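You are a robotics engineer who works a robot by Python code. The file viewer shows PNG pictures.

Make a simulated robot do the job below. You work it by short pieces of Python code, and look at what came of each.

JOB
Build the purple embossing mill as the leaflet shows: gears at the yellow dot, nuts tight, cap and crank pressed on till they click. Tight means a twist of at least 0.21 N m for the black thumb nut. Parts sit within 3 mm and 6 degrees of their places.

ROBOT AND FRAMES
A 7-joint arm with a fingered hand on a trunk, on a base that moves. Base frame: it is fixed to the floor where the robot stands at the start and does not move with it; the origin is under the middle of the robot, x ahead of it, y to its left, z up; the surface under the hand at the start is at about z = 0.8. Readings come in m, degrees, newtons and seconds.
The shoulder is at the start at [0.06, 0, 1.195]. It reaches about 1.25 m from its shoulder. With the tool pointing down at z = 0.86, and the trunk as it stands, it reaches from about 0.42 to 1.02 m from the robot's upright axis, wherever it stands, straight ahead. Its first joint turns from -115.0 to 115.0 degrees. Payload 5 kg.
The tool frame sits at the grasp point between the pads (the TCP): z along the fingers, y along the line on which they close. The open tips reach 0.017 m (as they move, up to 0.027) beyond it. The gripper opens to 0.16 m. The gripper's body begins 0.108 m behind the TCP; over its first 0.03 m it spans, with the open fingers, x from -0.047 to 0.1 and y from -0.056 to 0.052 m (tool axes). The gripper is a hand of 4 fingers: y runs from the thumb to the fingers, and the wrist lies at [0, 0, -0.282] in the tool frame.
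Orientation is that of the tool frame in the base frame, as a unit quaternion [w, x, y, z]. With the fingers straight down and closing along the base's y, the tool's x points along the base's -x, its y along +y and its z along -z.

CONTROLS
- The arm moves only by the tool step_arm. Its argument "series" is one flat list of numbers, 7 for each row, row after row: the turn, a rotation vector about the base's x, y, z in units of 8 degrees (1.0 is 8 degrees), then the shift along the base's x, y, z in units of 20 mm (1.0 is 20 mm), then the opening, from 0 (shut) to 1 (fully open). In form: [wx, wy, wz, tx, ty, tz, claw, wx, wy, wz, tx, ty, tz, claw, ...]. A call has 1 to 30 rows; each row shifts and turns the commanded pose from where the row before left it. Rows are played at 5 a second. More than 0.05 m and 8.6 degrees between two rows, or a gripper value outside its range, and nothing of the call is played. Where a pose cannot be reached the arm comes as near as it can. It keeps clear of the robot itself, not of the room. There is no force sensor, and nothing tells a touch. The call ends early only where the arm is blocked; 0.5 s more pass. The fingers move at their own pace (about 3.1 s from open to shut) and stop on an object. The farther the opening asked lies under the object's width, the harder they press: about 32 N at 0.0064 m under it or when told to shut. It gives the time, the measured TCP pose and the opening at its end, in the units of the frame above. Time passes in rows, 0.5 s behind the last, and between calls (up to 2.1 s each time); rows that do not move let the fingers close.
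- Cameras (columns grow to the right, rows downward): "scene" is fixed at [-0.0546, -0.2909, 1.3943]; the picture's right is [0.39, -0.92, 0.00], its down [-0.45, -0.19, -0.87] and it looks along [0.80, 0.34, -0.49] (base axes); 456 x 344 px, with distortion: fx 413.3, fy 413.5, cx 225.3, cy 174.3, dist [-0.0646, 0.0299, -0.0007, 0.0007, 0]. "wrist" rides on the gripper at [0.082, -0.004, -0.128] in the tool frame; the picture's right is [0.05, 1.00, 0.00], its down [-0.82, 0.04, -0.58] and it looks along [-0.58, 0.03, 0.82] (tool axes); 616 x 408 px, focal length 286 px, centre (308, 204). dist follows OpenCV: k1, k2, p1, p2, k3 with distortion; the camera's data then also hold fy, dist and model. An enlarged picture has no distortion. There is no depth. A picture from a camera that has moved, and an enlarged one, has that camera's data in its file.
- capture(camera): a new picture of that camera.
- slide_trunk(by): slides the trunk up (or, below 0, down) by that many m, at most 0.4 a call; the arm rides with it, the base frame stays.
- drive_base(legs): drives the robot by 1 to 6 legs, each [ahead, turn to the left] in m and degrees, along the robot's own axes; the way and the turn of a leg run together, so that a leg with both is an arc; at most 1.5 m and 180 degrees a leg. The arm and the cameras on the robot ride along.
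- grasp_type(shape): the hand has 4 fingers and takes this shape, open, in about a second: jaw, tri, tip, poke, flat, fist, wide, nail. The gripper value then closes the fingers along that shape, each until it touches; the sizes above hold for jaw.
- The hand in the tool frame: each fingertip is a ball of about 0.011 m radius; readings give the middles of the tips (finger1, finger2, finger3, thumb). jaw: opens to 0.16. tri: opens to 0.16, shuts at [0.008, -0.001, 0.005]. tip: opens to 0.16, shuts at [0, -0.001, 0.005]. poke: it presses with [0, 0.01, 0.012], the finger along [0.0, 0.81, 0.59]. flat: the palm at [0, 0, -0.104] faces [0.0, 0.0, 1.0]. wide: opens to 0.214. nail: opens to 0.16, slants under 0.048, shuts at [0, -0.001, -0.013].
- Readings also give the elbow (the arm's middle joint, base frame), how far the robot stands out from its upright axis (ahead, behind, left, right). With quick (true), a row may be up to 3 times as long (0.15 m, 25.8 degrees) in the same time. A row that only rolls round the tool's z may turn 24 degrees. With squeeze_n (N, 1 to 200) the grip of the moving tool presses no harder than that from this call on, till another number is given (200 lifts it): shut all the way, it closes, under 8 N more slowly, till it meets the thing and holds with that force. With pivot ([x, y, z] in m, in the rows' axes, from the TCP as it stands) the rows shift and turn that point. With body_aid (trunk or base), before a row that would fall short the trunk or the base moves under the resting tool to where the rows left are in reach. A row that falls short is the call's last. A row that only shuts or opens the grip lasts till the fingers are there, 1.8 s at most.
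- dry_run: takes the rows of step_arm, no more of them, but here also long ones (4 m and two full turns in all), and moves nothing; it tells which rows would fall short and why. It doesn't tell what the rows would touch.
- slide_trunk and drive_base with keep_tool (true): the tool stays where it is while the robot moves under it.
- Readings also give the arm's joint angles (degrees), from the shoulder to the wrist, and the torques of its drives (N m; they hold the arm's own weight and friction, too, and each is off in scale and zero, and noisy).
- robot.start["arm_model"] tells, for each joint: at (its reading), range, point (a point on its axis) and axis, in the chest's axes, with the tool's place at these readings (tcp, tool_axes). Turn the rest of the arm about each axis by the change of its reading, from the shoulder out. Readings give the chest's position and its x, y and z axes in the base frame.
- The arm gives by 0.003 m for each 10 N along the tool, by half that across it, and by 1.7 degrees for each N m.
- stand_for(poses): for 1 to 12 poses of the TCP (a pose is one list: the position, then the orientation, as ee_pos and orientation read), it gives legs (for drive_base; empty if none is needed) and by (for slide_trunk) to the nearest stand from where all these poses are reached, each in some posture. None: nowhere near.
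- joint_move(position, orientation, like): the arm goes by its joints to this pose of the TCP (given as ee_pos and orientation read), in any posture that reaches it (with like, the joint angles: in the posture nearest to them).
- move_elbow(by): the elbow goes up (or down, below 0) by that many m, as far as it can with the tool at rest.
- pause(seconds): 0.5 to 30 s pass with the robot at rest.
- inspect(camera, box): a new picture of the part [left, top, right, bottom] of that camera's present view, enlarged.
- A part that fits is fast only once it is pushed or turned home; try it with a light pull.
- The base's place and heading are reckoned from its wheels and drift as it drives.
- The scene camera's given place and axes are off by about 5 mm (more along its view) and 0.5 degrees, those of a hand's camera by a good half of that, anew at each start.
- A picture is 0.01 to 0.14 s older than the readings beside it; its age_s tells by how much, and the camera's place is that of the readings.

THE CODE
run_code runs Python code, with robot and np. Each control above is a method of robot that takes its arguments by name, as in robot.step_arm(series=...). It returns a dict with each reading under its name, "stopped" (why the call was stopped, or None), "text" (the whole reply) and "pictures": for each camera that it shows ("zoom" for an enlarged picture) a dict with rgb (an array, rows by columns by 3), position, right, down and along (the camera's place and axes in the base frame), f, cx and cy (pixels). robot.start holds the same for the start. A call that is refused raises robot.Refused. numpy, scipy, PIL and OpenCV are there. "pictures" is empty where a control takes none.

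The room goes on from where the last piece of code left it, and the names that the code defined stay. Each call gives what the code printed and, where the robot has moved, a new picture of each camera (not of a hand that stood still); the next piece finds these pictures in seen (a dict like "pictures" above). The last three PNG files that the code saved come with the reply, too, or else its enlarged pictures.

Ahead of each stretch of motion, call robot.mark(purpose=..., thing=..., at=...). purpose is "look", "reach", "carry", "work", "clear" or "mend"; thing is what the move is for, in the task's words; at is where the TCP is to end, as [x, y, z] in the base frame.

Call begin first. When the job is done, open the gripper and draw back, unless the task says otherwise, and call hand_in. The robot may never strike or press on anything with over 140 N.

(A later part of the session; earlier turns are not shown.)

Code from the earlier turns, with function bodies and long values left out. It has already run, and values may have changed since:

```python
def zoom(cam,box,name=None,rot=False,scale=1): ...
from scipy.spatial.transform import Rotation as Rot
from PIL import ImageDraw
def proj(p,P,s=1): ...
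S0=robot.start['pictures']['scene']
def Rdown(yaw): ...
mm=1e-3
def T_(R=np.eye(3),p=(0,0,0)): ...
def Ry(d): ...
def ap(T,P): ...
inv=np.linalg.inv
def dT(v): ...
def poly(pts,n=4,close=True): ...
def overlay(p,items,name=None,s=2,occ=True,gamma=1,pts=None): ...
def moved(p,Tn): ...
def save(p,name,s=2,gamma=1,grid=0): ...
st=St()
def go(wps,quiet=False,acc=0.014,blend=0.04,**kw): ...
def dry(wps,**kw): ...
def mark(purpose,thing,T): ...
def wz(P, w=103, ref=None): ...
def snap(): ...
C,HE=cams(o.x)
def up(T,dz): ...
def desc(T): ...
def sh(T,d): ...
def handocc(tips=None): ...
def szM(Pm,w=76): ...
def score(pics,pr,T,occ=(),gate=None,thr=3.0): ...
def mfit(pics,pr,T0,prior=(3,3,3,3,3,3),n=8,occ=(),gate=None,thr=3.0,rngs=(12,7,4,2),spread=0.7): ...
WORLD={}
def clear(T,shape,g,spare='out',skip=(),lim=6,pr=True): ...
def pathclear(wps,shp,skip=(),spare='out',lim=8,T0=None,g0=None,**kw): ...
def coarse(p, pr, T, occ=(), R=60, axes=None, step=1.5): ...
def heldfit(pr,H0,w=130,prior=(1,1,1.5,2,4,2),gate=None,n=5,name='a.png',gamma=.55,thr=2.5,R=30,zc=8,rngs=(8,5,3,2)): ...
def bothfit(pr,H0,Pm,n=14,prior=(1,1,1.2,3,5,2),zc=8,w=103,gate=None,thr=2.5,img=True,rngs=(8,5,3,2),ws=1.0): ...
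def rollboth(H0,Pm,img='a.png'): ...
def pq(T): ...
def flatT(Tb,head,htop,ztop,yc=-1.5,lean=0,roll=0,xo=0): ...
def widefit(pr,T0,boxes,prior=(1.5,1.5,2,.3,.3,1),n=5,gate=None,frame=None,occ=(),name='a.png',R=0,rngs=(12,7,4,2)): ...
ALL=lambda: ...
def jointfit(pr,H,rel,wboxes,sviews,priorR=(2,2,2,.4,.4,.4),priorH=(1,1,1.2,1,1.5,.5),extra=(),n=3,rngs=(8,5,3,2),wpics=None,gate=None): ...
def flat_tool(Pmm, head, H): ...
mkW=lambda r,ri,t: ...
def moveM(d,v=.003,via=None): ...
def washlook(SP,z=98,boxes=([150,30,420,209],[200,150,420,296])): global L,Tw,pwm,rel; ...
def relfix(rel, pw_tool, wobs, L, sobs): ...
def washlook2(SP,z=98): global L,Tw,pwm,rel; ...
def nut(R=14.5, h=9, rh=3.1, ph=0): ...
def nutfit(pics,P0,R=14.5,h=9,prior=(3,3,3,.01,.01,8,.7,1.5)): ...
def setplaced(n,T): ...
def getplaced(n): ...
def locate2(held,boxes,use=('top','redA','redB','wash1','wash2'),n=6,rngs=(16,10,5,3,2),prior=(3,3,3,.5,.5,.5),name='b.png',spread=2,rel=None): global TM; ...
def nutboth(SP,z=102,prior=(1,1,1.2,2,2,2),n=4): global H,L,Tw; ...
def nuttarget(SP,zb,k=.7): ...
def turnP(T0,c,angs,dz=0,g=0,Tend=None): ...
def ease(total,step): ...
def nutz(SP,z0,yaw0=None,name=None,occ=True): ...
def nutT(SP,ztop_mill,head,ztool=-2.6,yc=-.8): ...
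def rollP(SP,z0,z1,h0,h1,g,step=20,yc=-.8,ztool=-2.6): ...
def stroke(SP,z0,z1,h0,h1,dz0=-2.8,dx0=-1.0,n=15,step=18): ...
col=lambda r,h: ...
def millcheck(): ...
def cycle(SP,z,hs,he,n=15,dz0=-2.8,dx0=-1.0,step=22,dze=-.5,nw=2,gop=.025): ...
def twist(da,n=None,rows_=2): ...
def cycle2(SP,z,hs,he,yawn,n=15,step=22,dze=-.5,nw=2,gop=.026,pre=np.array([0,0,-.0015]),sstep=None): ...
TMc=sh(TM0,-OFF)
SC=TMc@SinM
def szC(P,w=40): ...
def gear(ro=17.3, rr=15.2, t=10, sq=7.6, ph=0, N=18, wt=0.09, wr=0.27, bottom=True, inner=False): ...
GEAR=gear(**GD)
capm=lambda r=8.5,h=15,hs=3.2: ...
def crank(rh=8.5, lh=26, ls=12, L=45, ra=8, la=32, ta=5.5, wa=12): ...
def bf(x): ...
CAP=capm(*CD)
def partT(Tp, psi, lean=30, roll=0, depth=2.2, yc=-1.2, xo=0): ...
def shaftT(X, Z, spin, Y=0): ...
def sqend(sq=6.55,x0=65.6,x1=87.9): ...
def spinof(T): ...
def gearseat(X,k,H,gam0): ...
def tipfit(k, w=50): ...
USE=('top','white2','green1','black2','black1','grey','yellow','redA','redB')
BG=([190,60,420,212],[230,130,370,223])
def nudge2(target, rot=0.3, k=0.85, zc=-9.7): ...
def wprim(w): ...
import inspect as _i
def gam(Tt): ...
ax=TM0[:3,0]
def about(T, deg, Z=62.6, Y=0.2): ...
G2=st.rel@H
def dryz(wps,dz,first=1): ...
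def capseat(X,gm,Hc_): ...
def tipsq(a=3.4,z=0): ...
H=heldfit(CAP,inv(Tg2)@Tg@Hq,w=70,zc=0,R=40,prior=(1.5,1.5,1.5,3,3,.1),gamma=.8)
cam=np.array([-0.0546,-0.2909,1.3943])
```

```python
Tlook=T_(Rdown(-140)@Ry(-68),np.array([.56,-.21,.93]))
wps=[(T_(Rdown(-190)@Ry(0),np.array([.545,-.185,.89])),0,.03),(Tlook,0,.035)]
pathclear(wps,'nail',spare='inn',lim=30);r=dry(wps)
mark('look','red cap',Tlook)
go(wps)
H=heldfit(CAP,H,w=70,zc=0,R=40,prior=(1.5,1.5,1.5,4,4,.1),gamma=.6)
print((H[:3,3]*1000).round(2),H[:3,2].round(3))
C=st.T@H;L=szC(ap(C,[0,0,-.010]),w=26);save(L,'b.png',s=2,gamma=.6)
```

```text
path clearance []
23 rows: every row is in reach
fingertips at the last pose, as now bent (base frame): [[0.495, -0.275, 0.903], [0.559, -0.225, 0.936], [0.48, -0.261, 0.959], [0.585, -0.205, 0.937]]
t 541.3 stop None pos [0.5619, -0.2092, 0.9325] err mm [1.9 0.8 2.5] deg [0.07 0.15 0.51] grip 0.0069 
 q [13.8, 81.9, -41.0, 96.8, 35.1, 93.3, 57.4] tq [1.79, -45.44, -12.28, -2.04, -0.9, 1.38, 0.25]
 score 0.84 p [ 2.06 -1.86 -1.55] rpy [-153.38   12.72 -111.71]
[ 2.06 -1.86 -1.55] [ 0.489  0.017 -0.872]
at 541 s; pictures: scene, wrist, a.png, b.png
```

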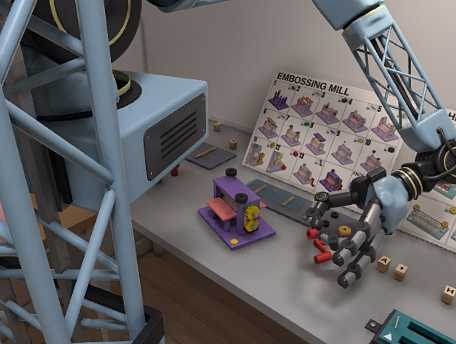

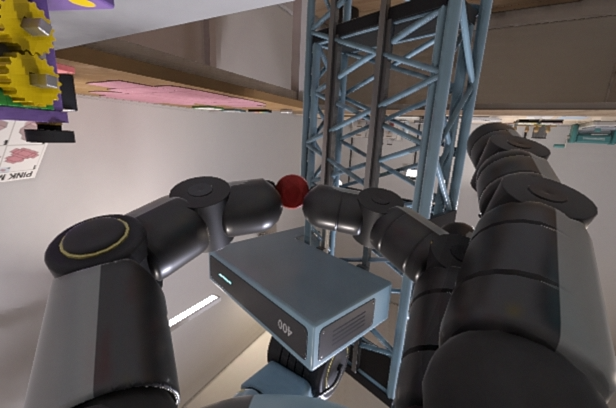

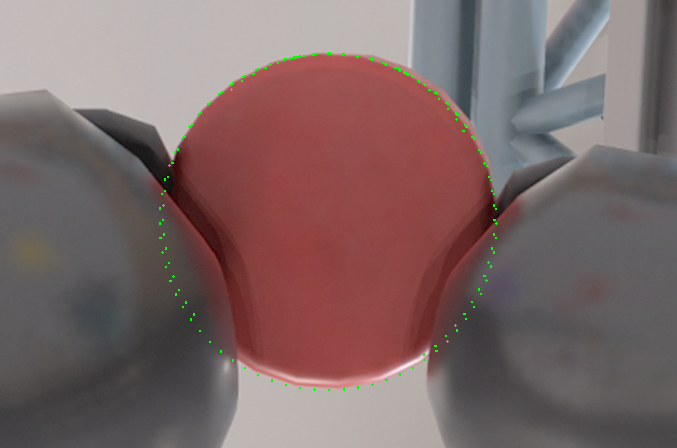

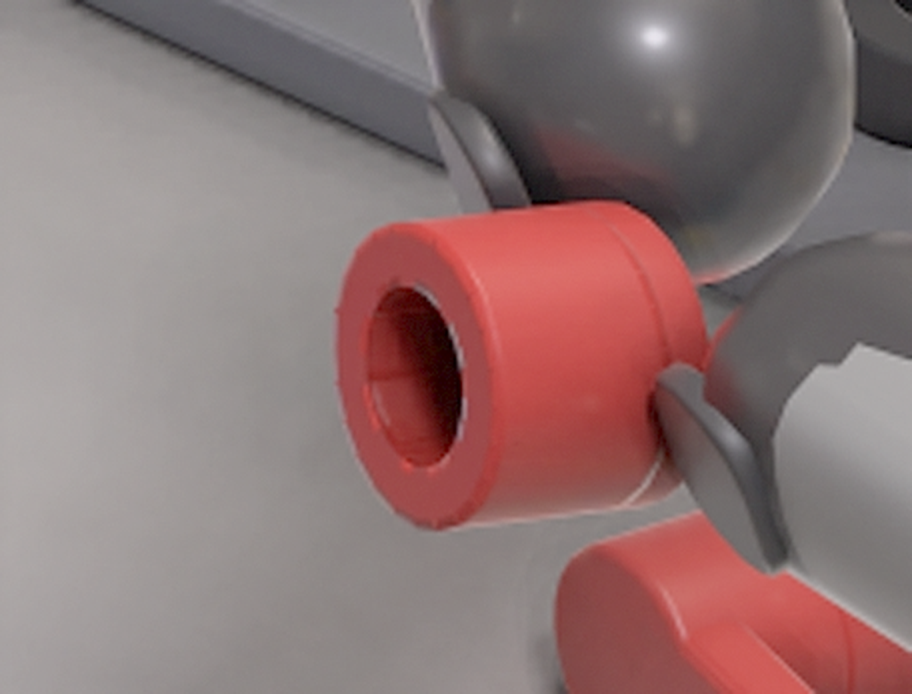

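```python
ring=lambda r,z,n=40:poly([(r*np.cos(a),r*np.sin(a),z) for a in np.linspace(0,2*np.pi,n,endpoint=False)],n=1)
L=szC(ap(C,[0,0,-.010]),w=40)
oc=[(handocc(),st.T)]
C1=coarse(L,CAP,C,oc,60)
C1=mfit([L],CAP,C1,(3,3,3,5,5,.1),n=6,occ=oc,thr=2.5,rngs=(8,5,3,2))
overlay(L,[(CAP,C1),(ring(5.25,-14.8),C1)],'a.png',s=2,gamma=.6,occ=False)
Hs=inv(st.T)@C1;print(Hs[:3,3]*1000,Hs[:3,2].round(3),H[:3,2].round(3))
```

```text
score 0.69 p [ 564.11 -212.65  928.05] rpy [ 98.85 -25.21  40.58]
[ 3.555  -1.4459 -3.6012] [ 0.499 -0.076 -0.863] [ 0.489  0.017 -0.872]
at 541 s; pictures: a.png
```

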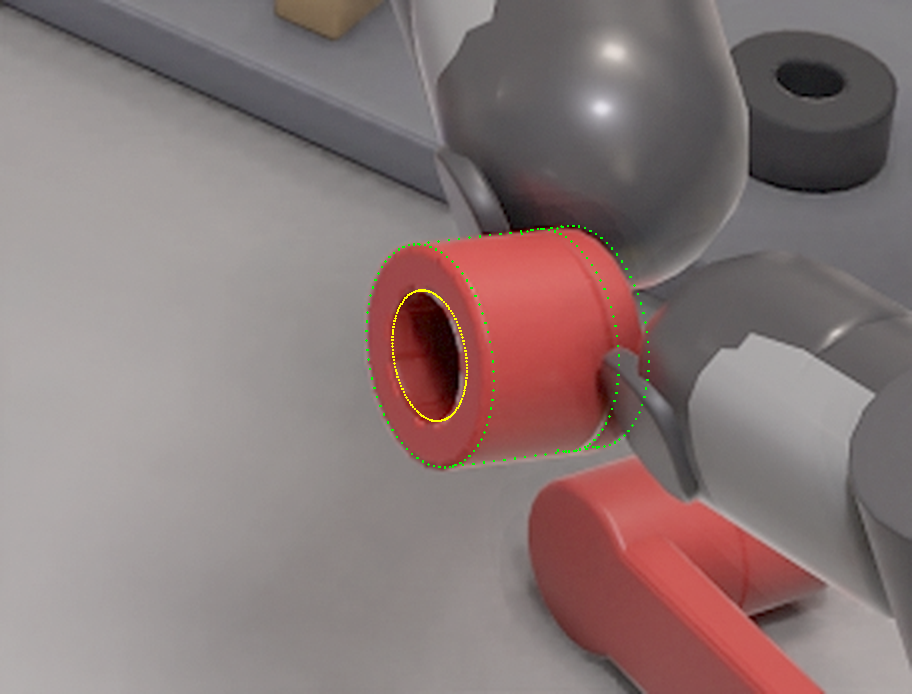

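```python
from scipy.ndimage import map_coordinates
from scipy.optimize import least_squares
def capsil(H0,name='a.png',w=52):
    # outline of the held cap: hull of the top and mouth circles
    snap();P=moved(wz(H0[:3,3],w,moved(st.w,HE)),HE);rgb=P['rgb'].astype(float);f=(rgb[...,0]-rgb[...,1])/(rgb.sum(2)+30)
    c=proj(P,H0[:3,3])[0];r0=np.linalg.norm(proj(P,ap(H0,[8.95*mm,0,0]))[0]-c)
    A=np.radians(np.r_[np.arange(-62,76,2),np.arange(150,212,2)]);U=np.c_[np.sin(A),-np.cos(A)];rr=np.arange(-18,18,.25)+r0;obs=[]
    for u in U:
        v=map_coordinates(f,[c[1]+rr*u[1],c[0]+rr*u[0]],order=1);o=np.median(v[-16:]);i=np.percentile(v[:60],30);th=o+.4*(i-o);k=np.where(v>th)[0].max();k=min(k,len(rr)-2)
        obs.append(rr[k]+.25*(v[k]-th)/(v[k]-v[k+1]+1e-9))
    pts=c+U*np.array(obs)[:,None];t=np.linspace(0,2*np.pi,240,endpoint=False)
    def pose(x): return H0@dT(np.r_[x,0])
    def res(x):
        T=pose(x);q=np.vstack([proj(P,ap(T,np.c_[8.93*np.cos(t),8.93*np.sin(t),0*t+z]*mm)) for z in (-.6,-14.5)])
        return np.r_[((q-c)@U.T).max(0)-((pts-c)*U).sum(1),x/np.array([3,3,3,6,6])]
    s=least_squares(res,np.zeros(5),loss='soft_l1',f_scale=.7);T=pose(s.x)
    print(' capsil rms %.2f'%np.sqrt(np.mean(s.fun[:-5]**2)),(T[:3,3]*1000).round(2),T[:3,2].round(3),'mouth',(ap(T,[0,0,-14.8*mm])*1000).round(2))
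    if name:
        im=overlay(P,[(ring(8.93,-.6),T),(ring(8.93,-14.5),T)],s=1.5,gamma=.6,occ=False);d=ImageDraw.Draw(im)
        for p in pts: d.ellipse([p[0]*1.5-1,p[1]*1.5-1,p[0]*1.5+1,p[1]*1.5+1],fill=(0,0,255))
        im.save(name)
    return T
def withaxis(T,z):
    z=np.array(z)/np.linalg.norm(z);a=np.cross(T[:3,2],z);return T_(Rot.from_rotvec(a/np.linalg.norm(a)*np.arcsin(np.linalg.norm(a))).as_matrix()@T[:3,:3],T[:3,3])
H=capsil(withaxis(H,(.493,-.07,-.87)))
p=st.pics[0]
GL=getplaced('gearL');print(desc(GL))
best=None
for sp in (0,5,10,15):
    T=mfit([p],GEAR,shaftT(75.3,31.2,spinof(GL)-90+sp,-.5)@dT([0,0,0,0,0,0]),(1,1,.3,.5,.5,4),n=2,occ=[(GEAR,G2)],thr=2.5,rngs=(5,3,2));s=score([p],GEAR,T,[(GEAR,G2)],None,2.5)
    if best is None or s>best[0]: best=(s,T)
GL=best[1];GU=mfit([p],GEAR,G2,(1,1,.3,.5,.5,3),n=3,occ=[(GEAR,GL)],thr=2.5,rngs=(5,3,2))
overlay(p,[(GEAR,GL),(GEAR,GU)],'b.png',s=1.6,gamma=.7)
```

```text
capsil rms 1.56 [ 2.23 -1.91 -1.74] [ 0.49  -0.03  -0.871] mouth [-5.02 -1.47 11.15]
p [75.3 -0.3 31.4] rpy [90.   24.81 90.  ]
 score 0.57 p [75.39 -0.27 30.71] rpy [90.74 17.98 90.04]
 score 0.57 p [75.4  -0.27 30.71] rpy [90.63 17.98 89.98]
 score 0.55 p [75.45 -0.26 30.7 ] rpy [90.61 17.48 89.98]
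 score 0.28 p [75.26 -0.27 31.15] rpy [90.14  9.13 90.09]
 score 0.62 p [75.03  0.49 62.  ] rpy [90.68  5.21 90.03]
at 541 s; pictures: a.png, b.png
```

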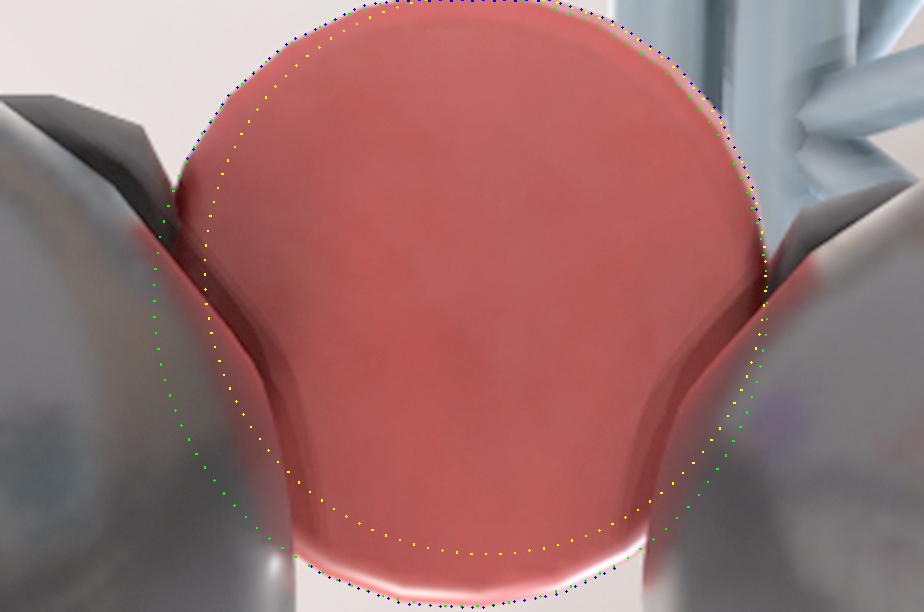

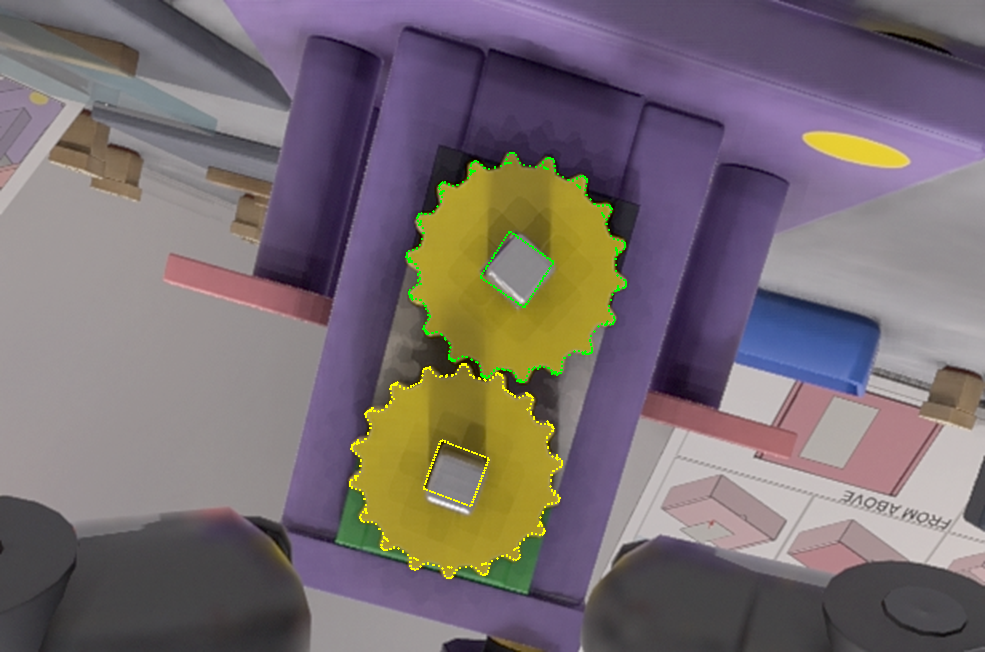

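```python
H=capsil(H,w=64)
setplaced('gearL',GL);setplaced('gearU',GU)
TIPL=np.array([88,-.55,31.2])*mm
def capseatT(Xtop,gm,H):
    # cap pose on the lower shaft, spun so that the tool's y lies gm degrees under the horizontal
    best=None
    for s in np.arange(0,360,.25):
        S=shaftT(Xtop,TIPL[2]*1000,s,TIPL[1]*1000);y=(S@inv(H))[:3,1];e=abs((np.degrees(np.arctan2(-y[2],-y[1]))-gm+180)%360-180)
        if best is None or e<best[0]: best=(e,S)
    return best[1]
SEAT=capseatT(90.8,-8,H)
TM=up(TMc,.003)
Tpre=TM@sh(SEAT,(.022,0,0))@inv(H);print(desc(Tpre))
Tm=sh(Tpre,ax*.03+np.array([0,0,.02]))
wps=[(Tm,0,.035),(Tpre,0,.008)]
pathclear(wps,'nail',spare='inn',lim=20);r=dry(wps)
clear(TMc@SEAT@inv(H),'nail',7,'inn',lim=15)
```

```text
capsil rms 0.62 [ 2.45 -1.88 -2.09] [ 0.489 -0.024 -0.872] mouth [-4.78 -1.52 10.81]
p [631.49 -86.29 845.43] rpy [ 164.08   59.56 -142.78]
path clearance [(18.4, ('table', 'camera'))]
18 rows: every row is in reach
fingertips at the last pose, as now bent (base frame): [[0.552, -0.031, 0.833], [0.619, -0.084, 0.855], [0.572, -0.013, 0.886], [0.643, -0.105, 0.851]]
   [(3.0, 'greyinshaft', 'thumb'), (12.7, 'gearL', 'thumb')]
at 541 s; pictures: scene, wrist, a.png
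```

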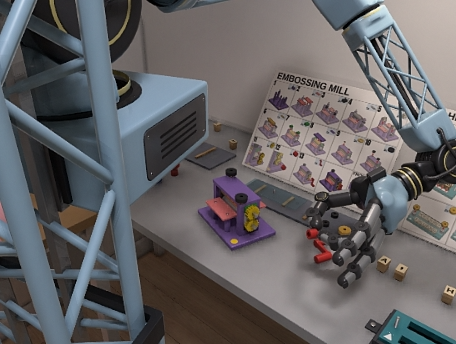

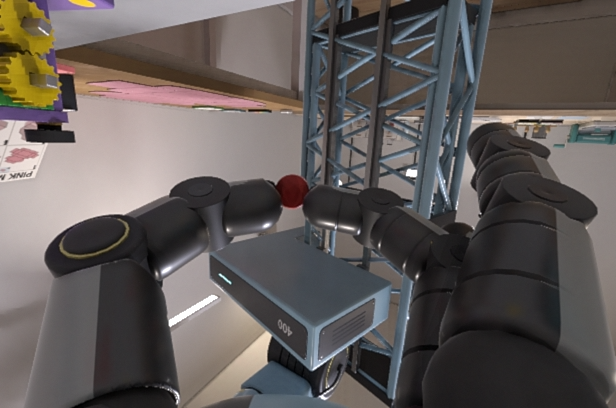

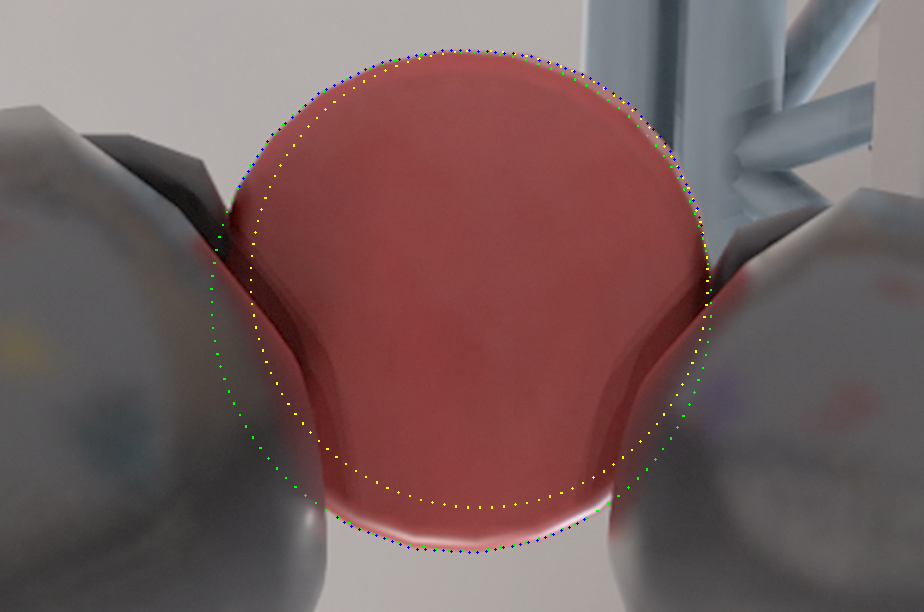

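```python
mark('carry','red cap',TMc@SEAT@inv(H))
go(wps)
def capalign(name='b.png'):
    global H
    H=capsil(H,w=64,name='a.png')
    locate2((CAP,H),BG,use=USE,n=3,rngs=(14,8,5,3,2),spread=1.2,name=None)
    rel=st.rel;P=moved(wz(GL[:3,3],100,moved(st.w,rel@HE)),rel@HE);oc=[(CAP,rel@H),(handocc(),rel),(GEAR,GU)]
    G=mfit([P],GEAR,GL,(1,1,.05,.05,.05,2),n=4,occ=oc,thr=2.5,rngs=(8,5,3,2))
    tip=TIPL+(G[:3,3]-GL[:3,3])*[0,1,1];C=rel@H;m=ap(C,[0,0,-14.8*mm])
    print(' gear shift',((G[:3,3]-GL[:3,3])*1000).round(2),'mouth-tip',((m-tip)*1000).round(2),'axis',C[:3,2].round(3))
    overlay(P,[(GEAR,G),(CAP,C),(ring(5.25,-14.8),C),(tipsq(3.5),T_(shaftT(0,0,-26)[:3,:3],tip))],name,s=1.5,gamma=.6,occ=False)
    return m-tip,C
e,C=capalign()
```

```text
t 545.3 stop None pos [0.6349, -0.0853, 0.847] err mm [3.4 1.  1.6] deg [ 0.16 -0.05  0.6 ] grip 0.0069 
 q [26.1, 82.8, -27.8, 123.1, 93.4, 89.9, 75.9] tq [0.1, -39.18, -7.68, 3.45, -0.53, 1.35, 0.18]
 capsil rms 1.13 [ 2.4  -1.87 -1.98] [ 0.497 -0.008 -0.868] mouth [-4.96 -1.75 10.86]
 locate2 0.62 dev [-0.01 -0.62 -2.52] [-1.16 -0.05 -0.47] sd [0.08 0.1  0.16]
 score 0.47 p [75.41 -0.06 31.09] rpy [90.76 16.51 90.08]
 gear shift [0.02 0.21 0.38] mouth-tip [12.04  0.51  0.91] axis [ 1.     0.005 -0.011]
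at 545 s; pictures: scene, wrist, a.png, b.png
```

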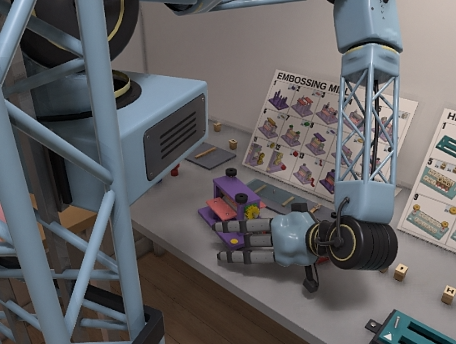

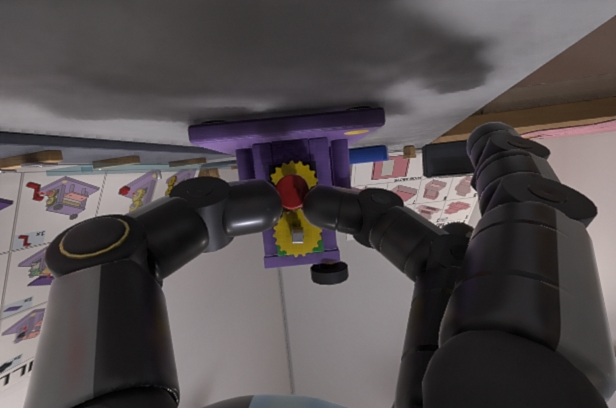

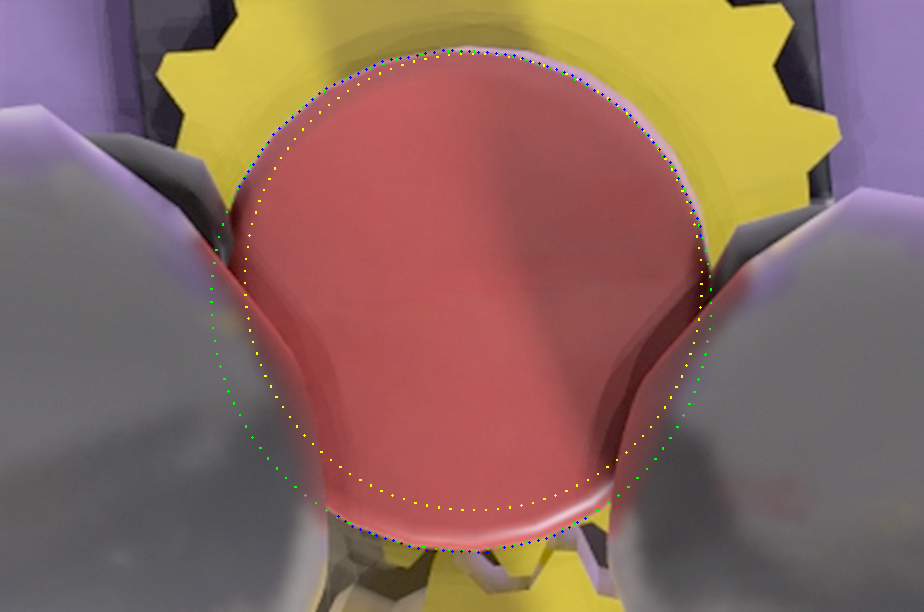

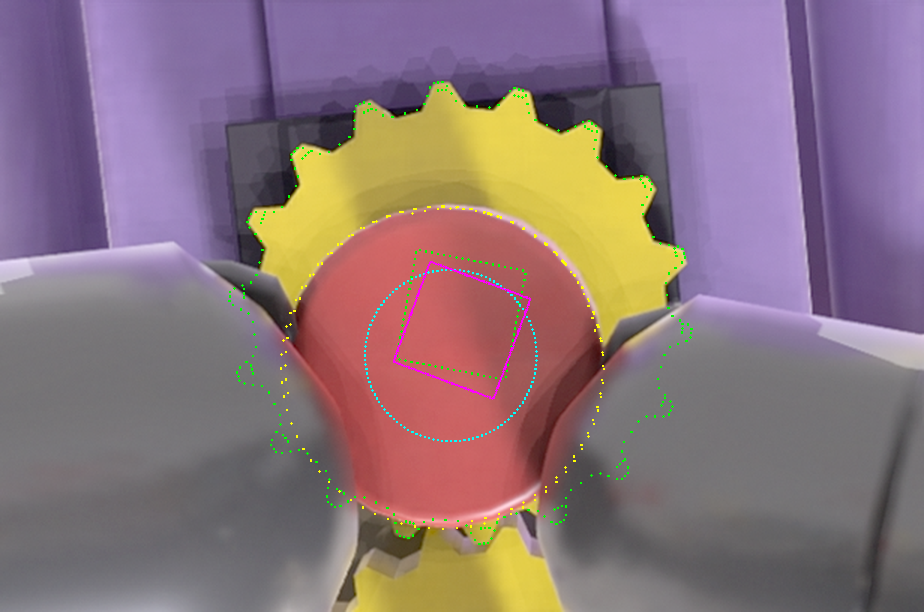

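```python
src=_i.getsource(capsil).replace("f=(rgb[...,0]-rgb[...,1])/(rgb.sum(2)+30)","f=-(rgb[...,1]-rgb[...,2])/(rgb.sum(2)+30)").replace("np.arange(150,212,2)","np.arange(166,184,2)").replace("np.arange(-62,76,2)","np.arange(-58,76,2)").replace("def capsil","def capsilY").replace("th=o+.4*(i-o)","th=o+.5*(i-o)")
exec(src)
Hy=capsilY(H,w=64,name='a.png')
```

```text
capsil rms 3.58 [ 3.28 -1.79 -3.33] [ 0.482 -0.017 -0.876] mouth [-3.86 -1.54  9.64]
at 545 s; pictures: a.png
```

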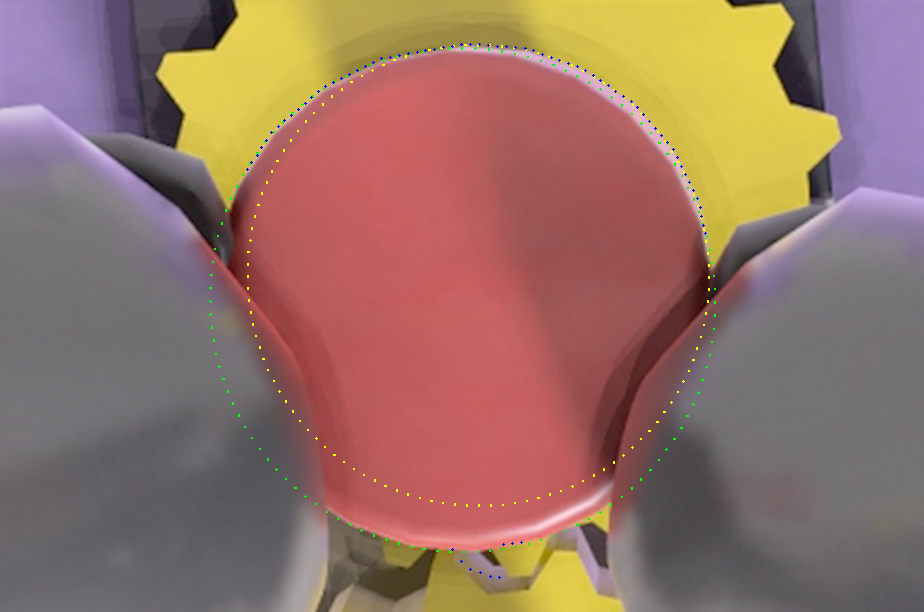

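```python
H=withaxis(H,(.485,-.026,-.874));H[:3,3]=np.array([2.42,-1.88,-2.03])*mm
def capalign(name='b.png',n=3):
    locate2((CAP,H),BG,use=USE,n=n,rngs=(10,5,3,2),spread=1.0,name=None)
    rel=st.rel;P=moved(wz(GL[:3,3],100,moved(st.w,rel@HE)),rel@HE);oc=[(CAP,rel@H),(handocc(),rel),(GEAR,GU)]
    G=mfit([P],GEAR,GL,(1,1,.05,.05,.05,2),n=4,occ=oc,thr=2.5,rngs=(8,5,3,2))
    tip=TIPL+(G[:3,3]-GL[:3,3])*[0,1,1];C=rel@H;m=ap(C,[0,0,-14.8*mm])
    print(' gear shift',((G[:3,3]-GL[:3,3])*1000).round(2),'mouth-tip',((m-tip)*1000).round(2),'axis',C[:3,2].round(3))
    overlay(P,[(GEAR,G),(CAP,C),(ring(5.25,-14.8),C),(tipsq(3.5),T_(shaftT(0,0,-26)[:3,:3],tip))],name,s=1.5,gamma=.6,occ=False)
    return m-tip,C
e,C=capalign(name='a.png')
Tn=sh(st.T,TM[:3,:3]@(np.array([.003,0,0])-e))
go([(Tn,0,.004)])
e,C=capalign()
```

```text
locate2 0.62 dev [-0.04 -0.08  0.06] [-0.06  0.02 -0.02] sd [0.08 0.09 0.16]
 score 0.47 p [75.41 -0.03 31.08] rpy [90.76 16.52 90.08]
 gear shift [0.02 0.24 0.38] mouth-tip [12.02  0.26  0.75] axis [1.    0.025 0.   ]
t 546.2 stop None pos [0.6402, -0.0789, 0.8468] err mm [3.3 0.2 2.2] deg [ 0.16 -0.05  0.6 ] grip 0.0069 
 q [25.6, 82.5, -27.0, 123.4, 94.2, 89.4, 76.0] tq [1.36, -40.76, -7.7, 3.6, -0.5, 1.42, 0.24]
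 locate2 0.60 dev [-0.1  -0.25 -0.04] [ 0.16 -0.07  0.08] sd [0.07 0.08 0.15]
 score 0.48 p [75.4   0.02 31.12] rpy [90.74 18.39 90.05]
 gear shift [0.01 0.29 0.41] mouth-tip [2.99 0.26 0.05] axis [ 1.     0.022 -0.001]
at 546 s; pictures: scene, wrist, a.png, b.png
```

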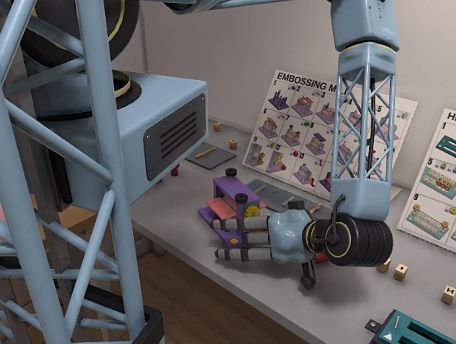

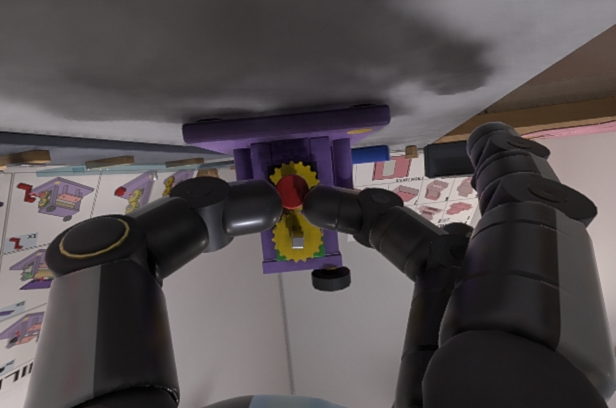

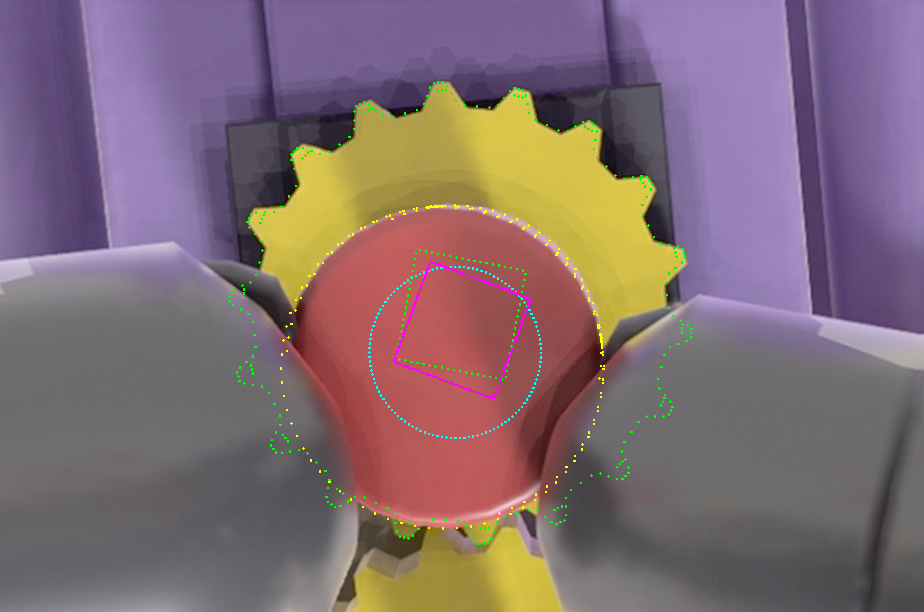

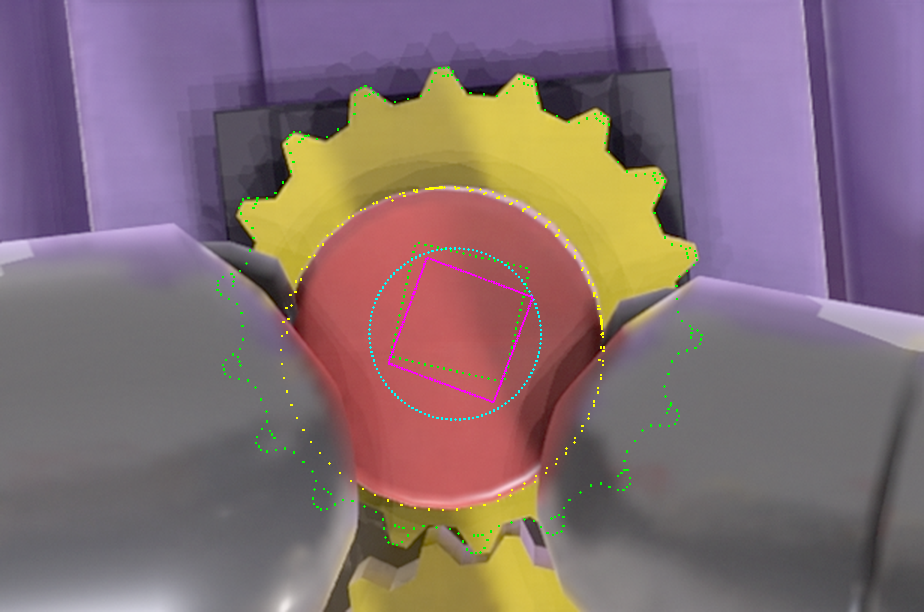

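```python
mark('work','red cap',TM@SEAT@inv(H))
T1=sh(st.T,TM[:3,:3]@np.array([-.002,-.0003,0]));T2=sh(T1,TM[:3,:3]@np.array([-.0045,0,0]))
go([(T1,0,.0012),(T2,0,.0012)],blend=.0005)
print(st.r['fingertips'])
e,C=capalign()
```

```text
t 547.7 stop None pos [0.6436, -0.0716, 0.8466] err mm [2.8 2.2 2. ] deg [ 0.16 -0.05  0.6 ] grip 0.0069 
 q [25.2, 82.4, -26.4, 123.7, 94.8, 89.0, 76.1] tq [1.32, -39.81, -7.53, 2.88, -0.58, 1.37, 0.19]
[[0.03, 0.0935, 0.0047], [0.0, 0.0135, -0.0103], [-0.0308, 0.0983, 0.0031], [0.0004, -0.0191, -0.0126]]
 locate2 0.61 dev [-0.05  0.18  1.14] [ 0.03 -0.01  0.02] sd [0.07 0.07 0.14]
 score 0.44 p [75.39  0.02 31.1 ] rpy [90.74 18.52 90.05]
 gear shift [0.01 0.29 0.39] mouth-tip [-4.53 -0.28 -0.41] axis [ 1.     0.021 -0.001]
at 548 s; pictures: scene, wrist, b.png
```

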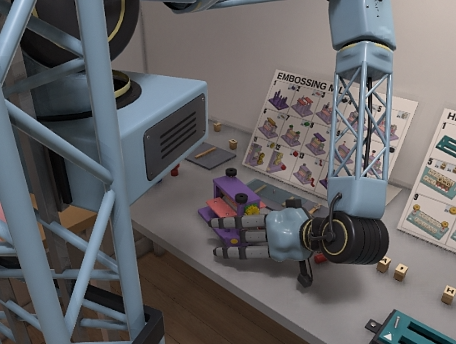

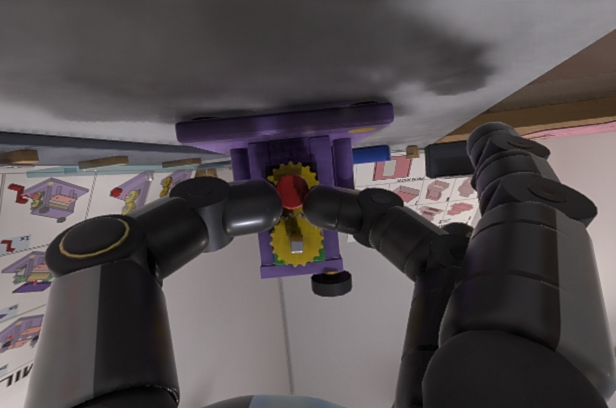

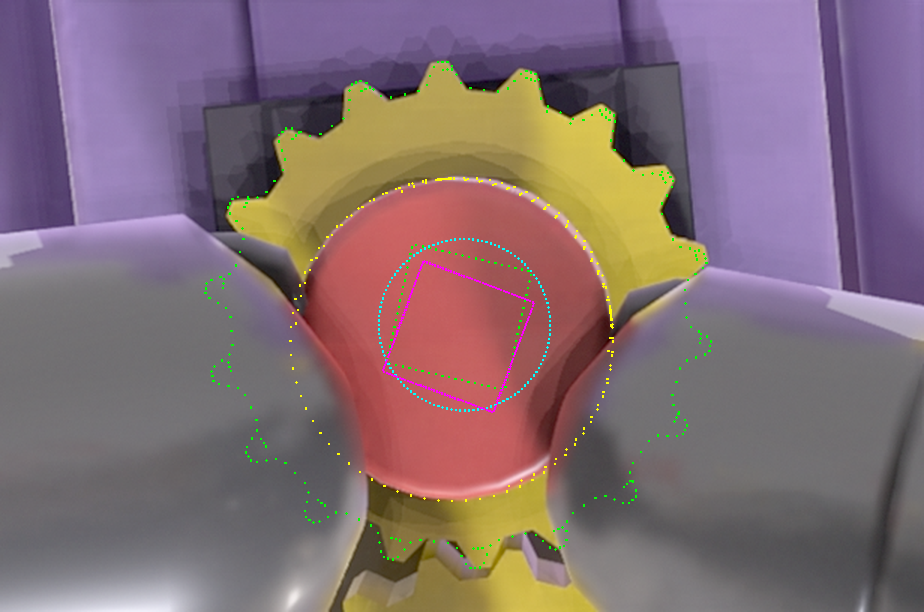

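```python
M0=millcheck()
tq0=np.array(st.r['joint torques']);Tc0=st.T.copy();e0=e.copy()
go([(sh(st.T,TM[:3,:3]@np.array([-.0085,.0002,.0003])),0,.002)])
print(st.r['fingertips'],np.array(st.r['joint torques'])-tq0)
e,C=capalign();M1=millcheck()
Hy=capsil(H,w=64,name='a.png')
```

```text
mill p [-0.26  0.   -0.  ] rpy [-0.   -0.    0.16]
t 548.9 stop None pos [0.6474, -0.0684, 0.8479] err mm [ 1.2 -1.1  3. ] deg [ 0.09 -0.    0.42] grip 0.0072 
 q [24.8, 82.0, -25.9, 123.9, 95.3, 88.5, 76.3] tq [-0.64, -40.07, -3.01, 3.84, -1.07, 2.38, 0.34]
[[0.03, 0.0935, 0.0047], [0.0, 0.0135, -0.0103], [-0.0304, 0.0968, 0.0036], [-0.0001, -0.0179, -0.0132]] [-1.96 -0.26  4.52  0.96 -0.49  1.01  0.15]
 locate2 0.56 dev [ 1.11 -0.31 -2.94] [0.09 0.01 0.04] sd [0.07 0.06 0.13]
 score 0.51 p [75.39  0.26 31.05] rpy [90.74 18.38 90.05]
 gear shift [0.01 0.53 0.34] mouth-tip [-9.92  0.05  0.35] axis [ 1.     0.019 -0.   ]
 mill p [-0.22  0.02 -0.  ] rpy [-0.   -0.    0.12]
 capsil rms 1.09 [ 2.5 -1.8 -2.3] [ 0.497 -0.009 -0.868] mouth [-4.86 -1.67 10.54]
at 549 s; pictures: scene, wrist, b.png, a.png
```

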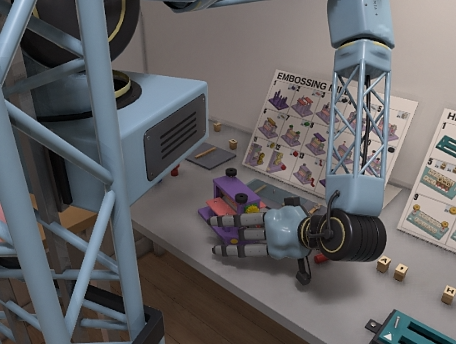

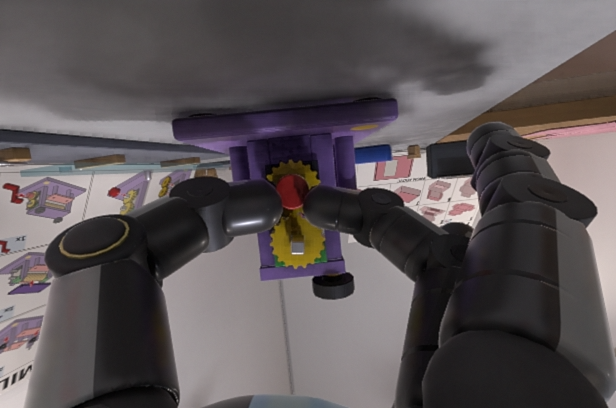

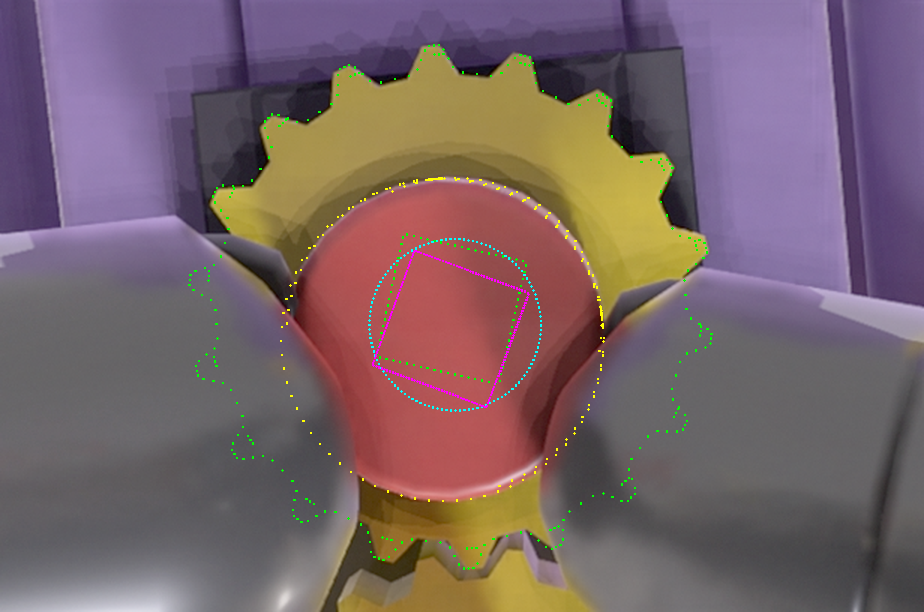

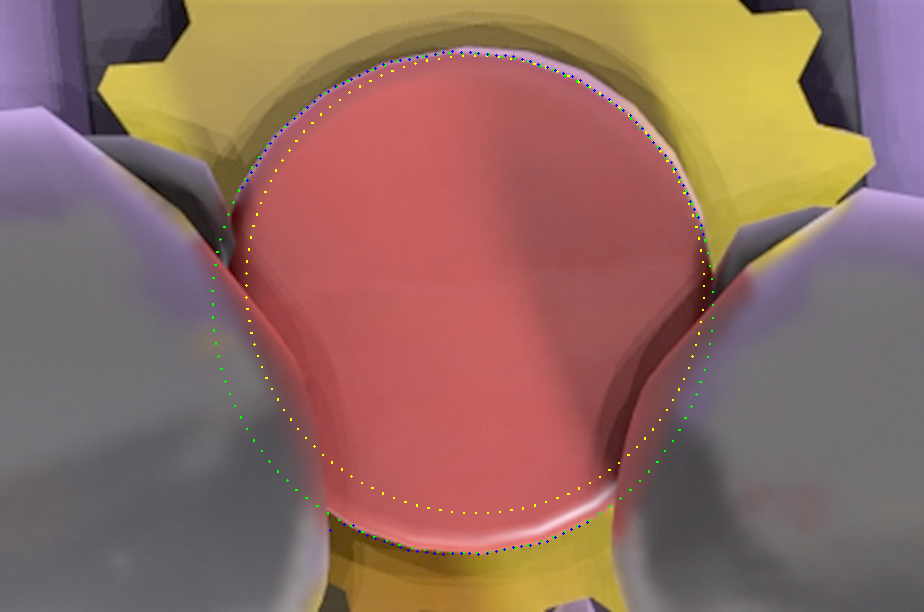

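```python
axc=TM[:3,0].copy()
def press(d,v=.0015,lat=(0,0)):
    global e,C
    go([(sh(st.T,-axc*d+TM[:3,1]*lat[0]+TM[:3,2]*lat[1]),0,v)])
    print(st.r['fingertips'][1],st.r['fingertips'][3],(np.array(st.r['joint torques'])-tq0).round(2),'cmd',round(-(st.T[:3,3]-Tc0[:3,3])@axc*1000,1))
press(.003)
e,C=capalign();M1=millcheck()
Hy=capsil(H,w=64,name='a.png')
```

```text
t 549.8 stop None pos [0.6466, -0.0669, 0.8473] err mm [-1.5 -1.9  2.4] deg [-0.07  0.1   0.36] grip 0.0075 
 q [24.2, 81.8, -26.3, 124.3, 95.5, 88.9, 76.3] tq [-2.2, -42.8, -1.29, 2.86, -1.33, 3.86, 0.15]
[0.0, 0.0135, -0.0103] [-0.0001, -0.0179, -0.0132] [-3.52 -2.99  6.24 -0.02 -0.75  2.49 -0.04] cmd 11.5
 locate2 0.56 dev [ 0.87  0.01 -1.65] [ 0.    0.08 -0.02] sd [0.07 0.06 0.14]
 score 0.39 p [75.41  0.87 30.86] rpy [90.78 20.2  90.13]
 gear shift [0.02 1.14 0.16] mouth-tip [-11.05  -0.57   0.57] axis [1.    0.02  0.001]
 mill p [-0.22  0.1  -0.  ] rpy [-0.   -0.    0.05]
 capsil rms 1.08 [ 2.57 -1.65 -2.43] [ 0.499 -0.012 -0.867] mouth [-4.81 -1.48 10.4 ]
at 550 s; pictures: scene, wrist, b.png, a.png
```

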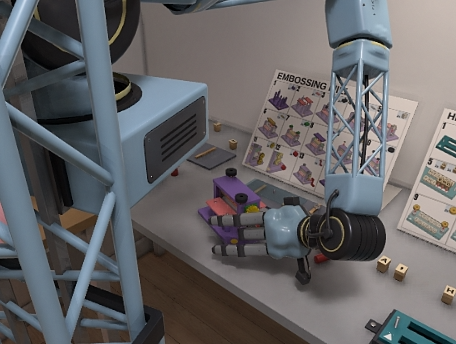

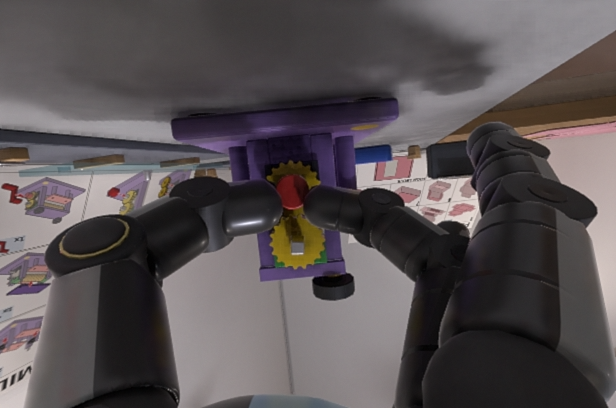

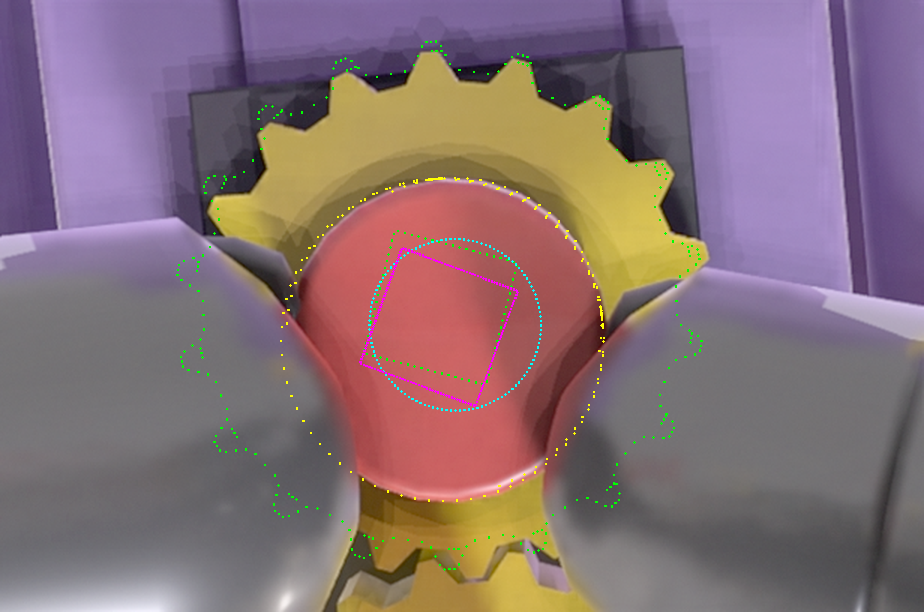

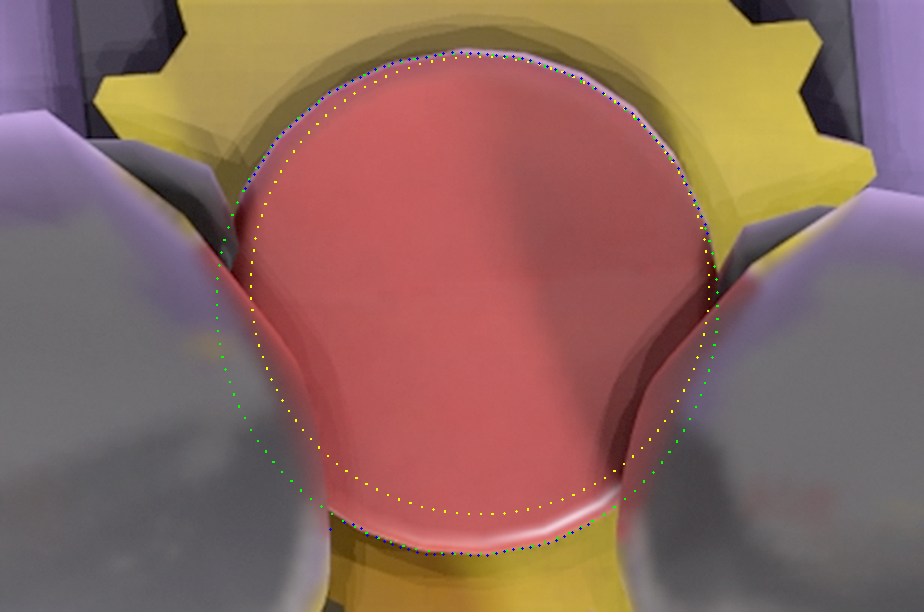

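```python
press(.003,lat=(0,-.0005))
e,C=capalign();M1=millcheck()
Hy=capsil(H,w=64,name=None)
z=zoom('scene',[225,190,285,250]);save(z,'a.png',s=2,gamma=.6)
```

```text
t 550.4 stop None pos [0.6504, -0.0672, 0.8483] err mm [ 0.4 -4.6  4. ] deg [-0.03  0.01  0.33] grip 0.008 
 q [24.1, 81.7, -26.1, 124.3, 95.7, 88.8, 76.4] tq [-4.16, -43.58, 1.78, 4.0, -1.26, 4.13, 0.32]
[0.0001, 0.015, -0.0119] [0.0, -0.019, -0.0137] [-5.48 -3.77  9.31  1.12 -0.68  2.76  0.13] cmd 14.5
 locate2 0.57 dev [ 0.51 -0.32 -1.65] [ 0.03  0.03 -0.02] sd [0.07 0.06 0.13]
 score 0.46 p [75.41  0.46 31.16] rpy [90.77 18.06 90.1 ]
 gear shift [0.02 0.73 0.45] mouth-tip [-12.36   0.19   0.08] axis [1.    0.02  0.002]
 mill p [-0.17 -0.05 -0.  ] rpy [-0.   -0.    0.11]
 capsil rms 0.76 [ 3.26 -1.55 -3.3 ] [ 0.497 -0.012 -0.867] mouth [-4.1  -1.38  9.54]
at 550 s; pictures: scene, wrist, b.png, a.png
```

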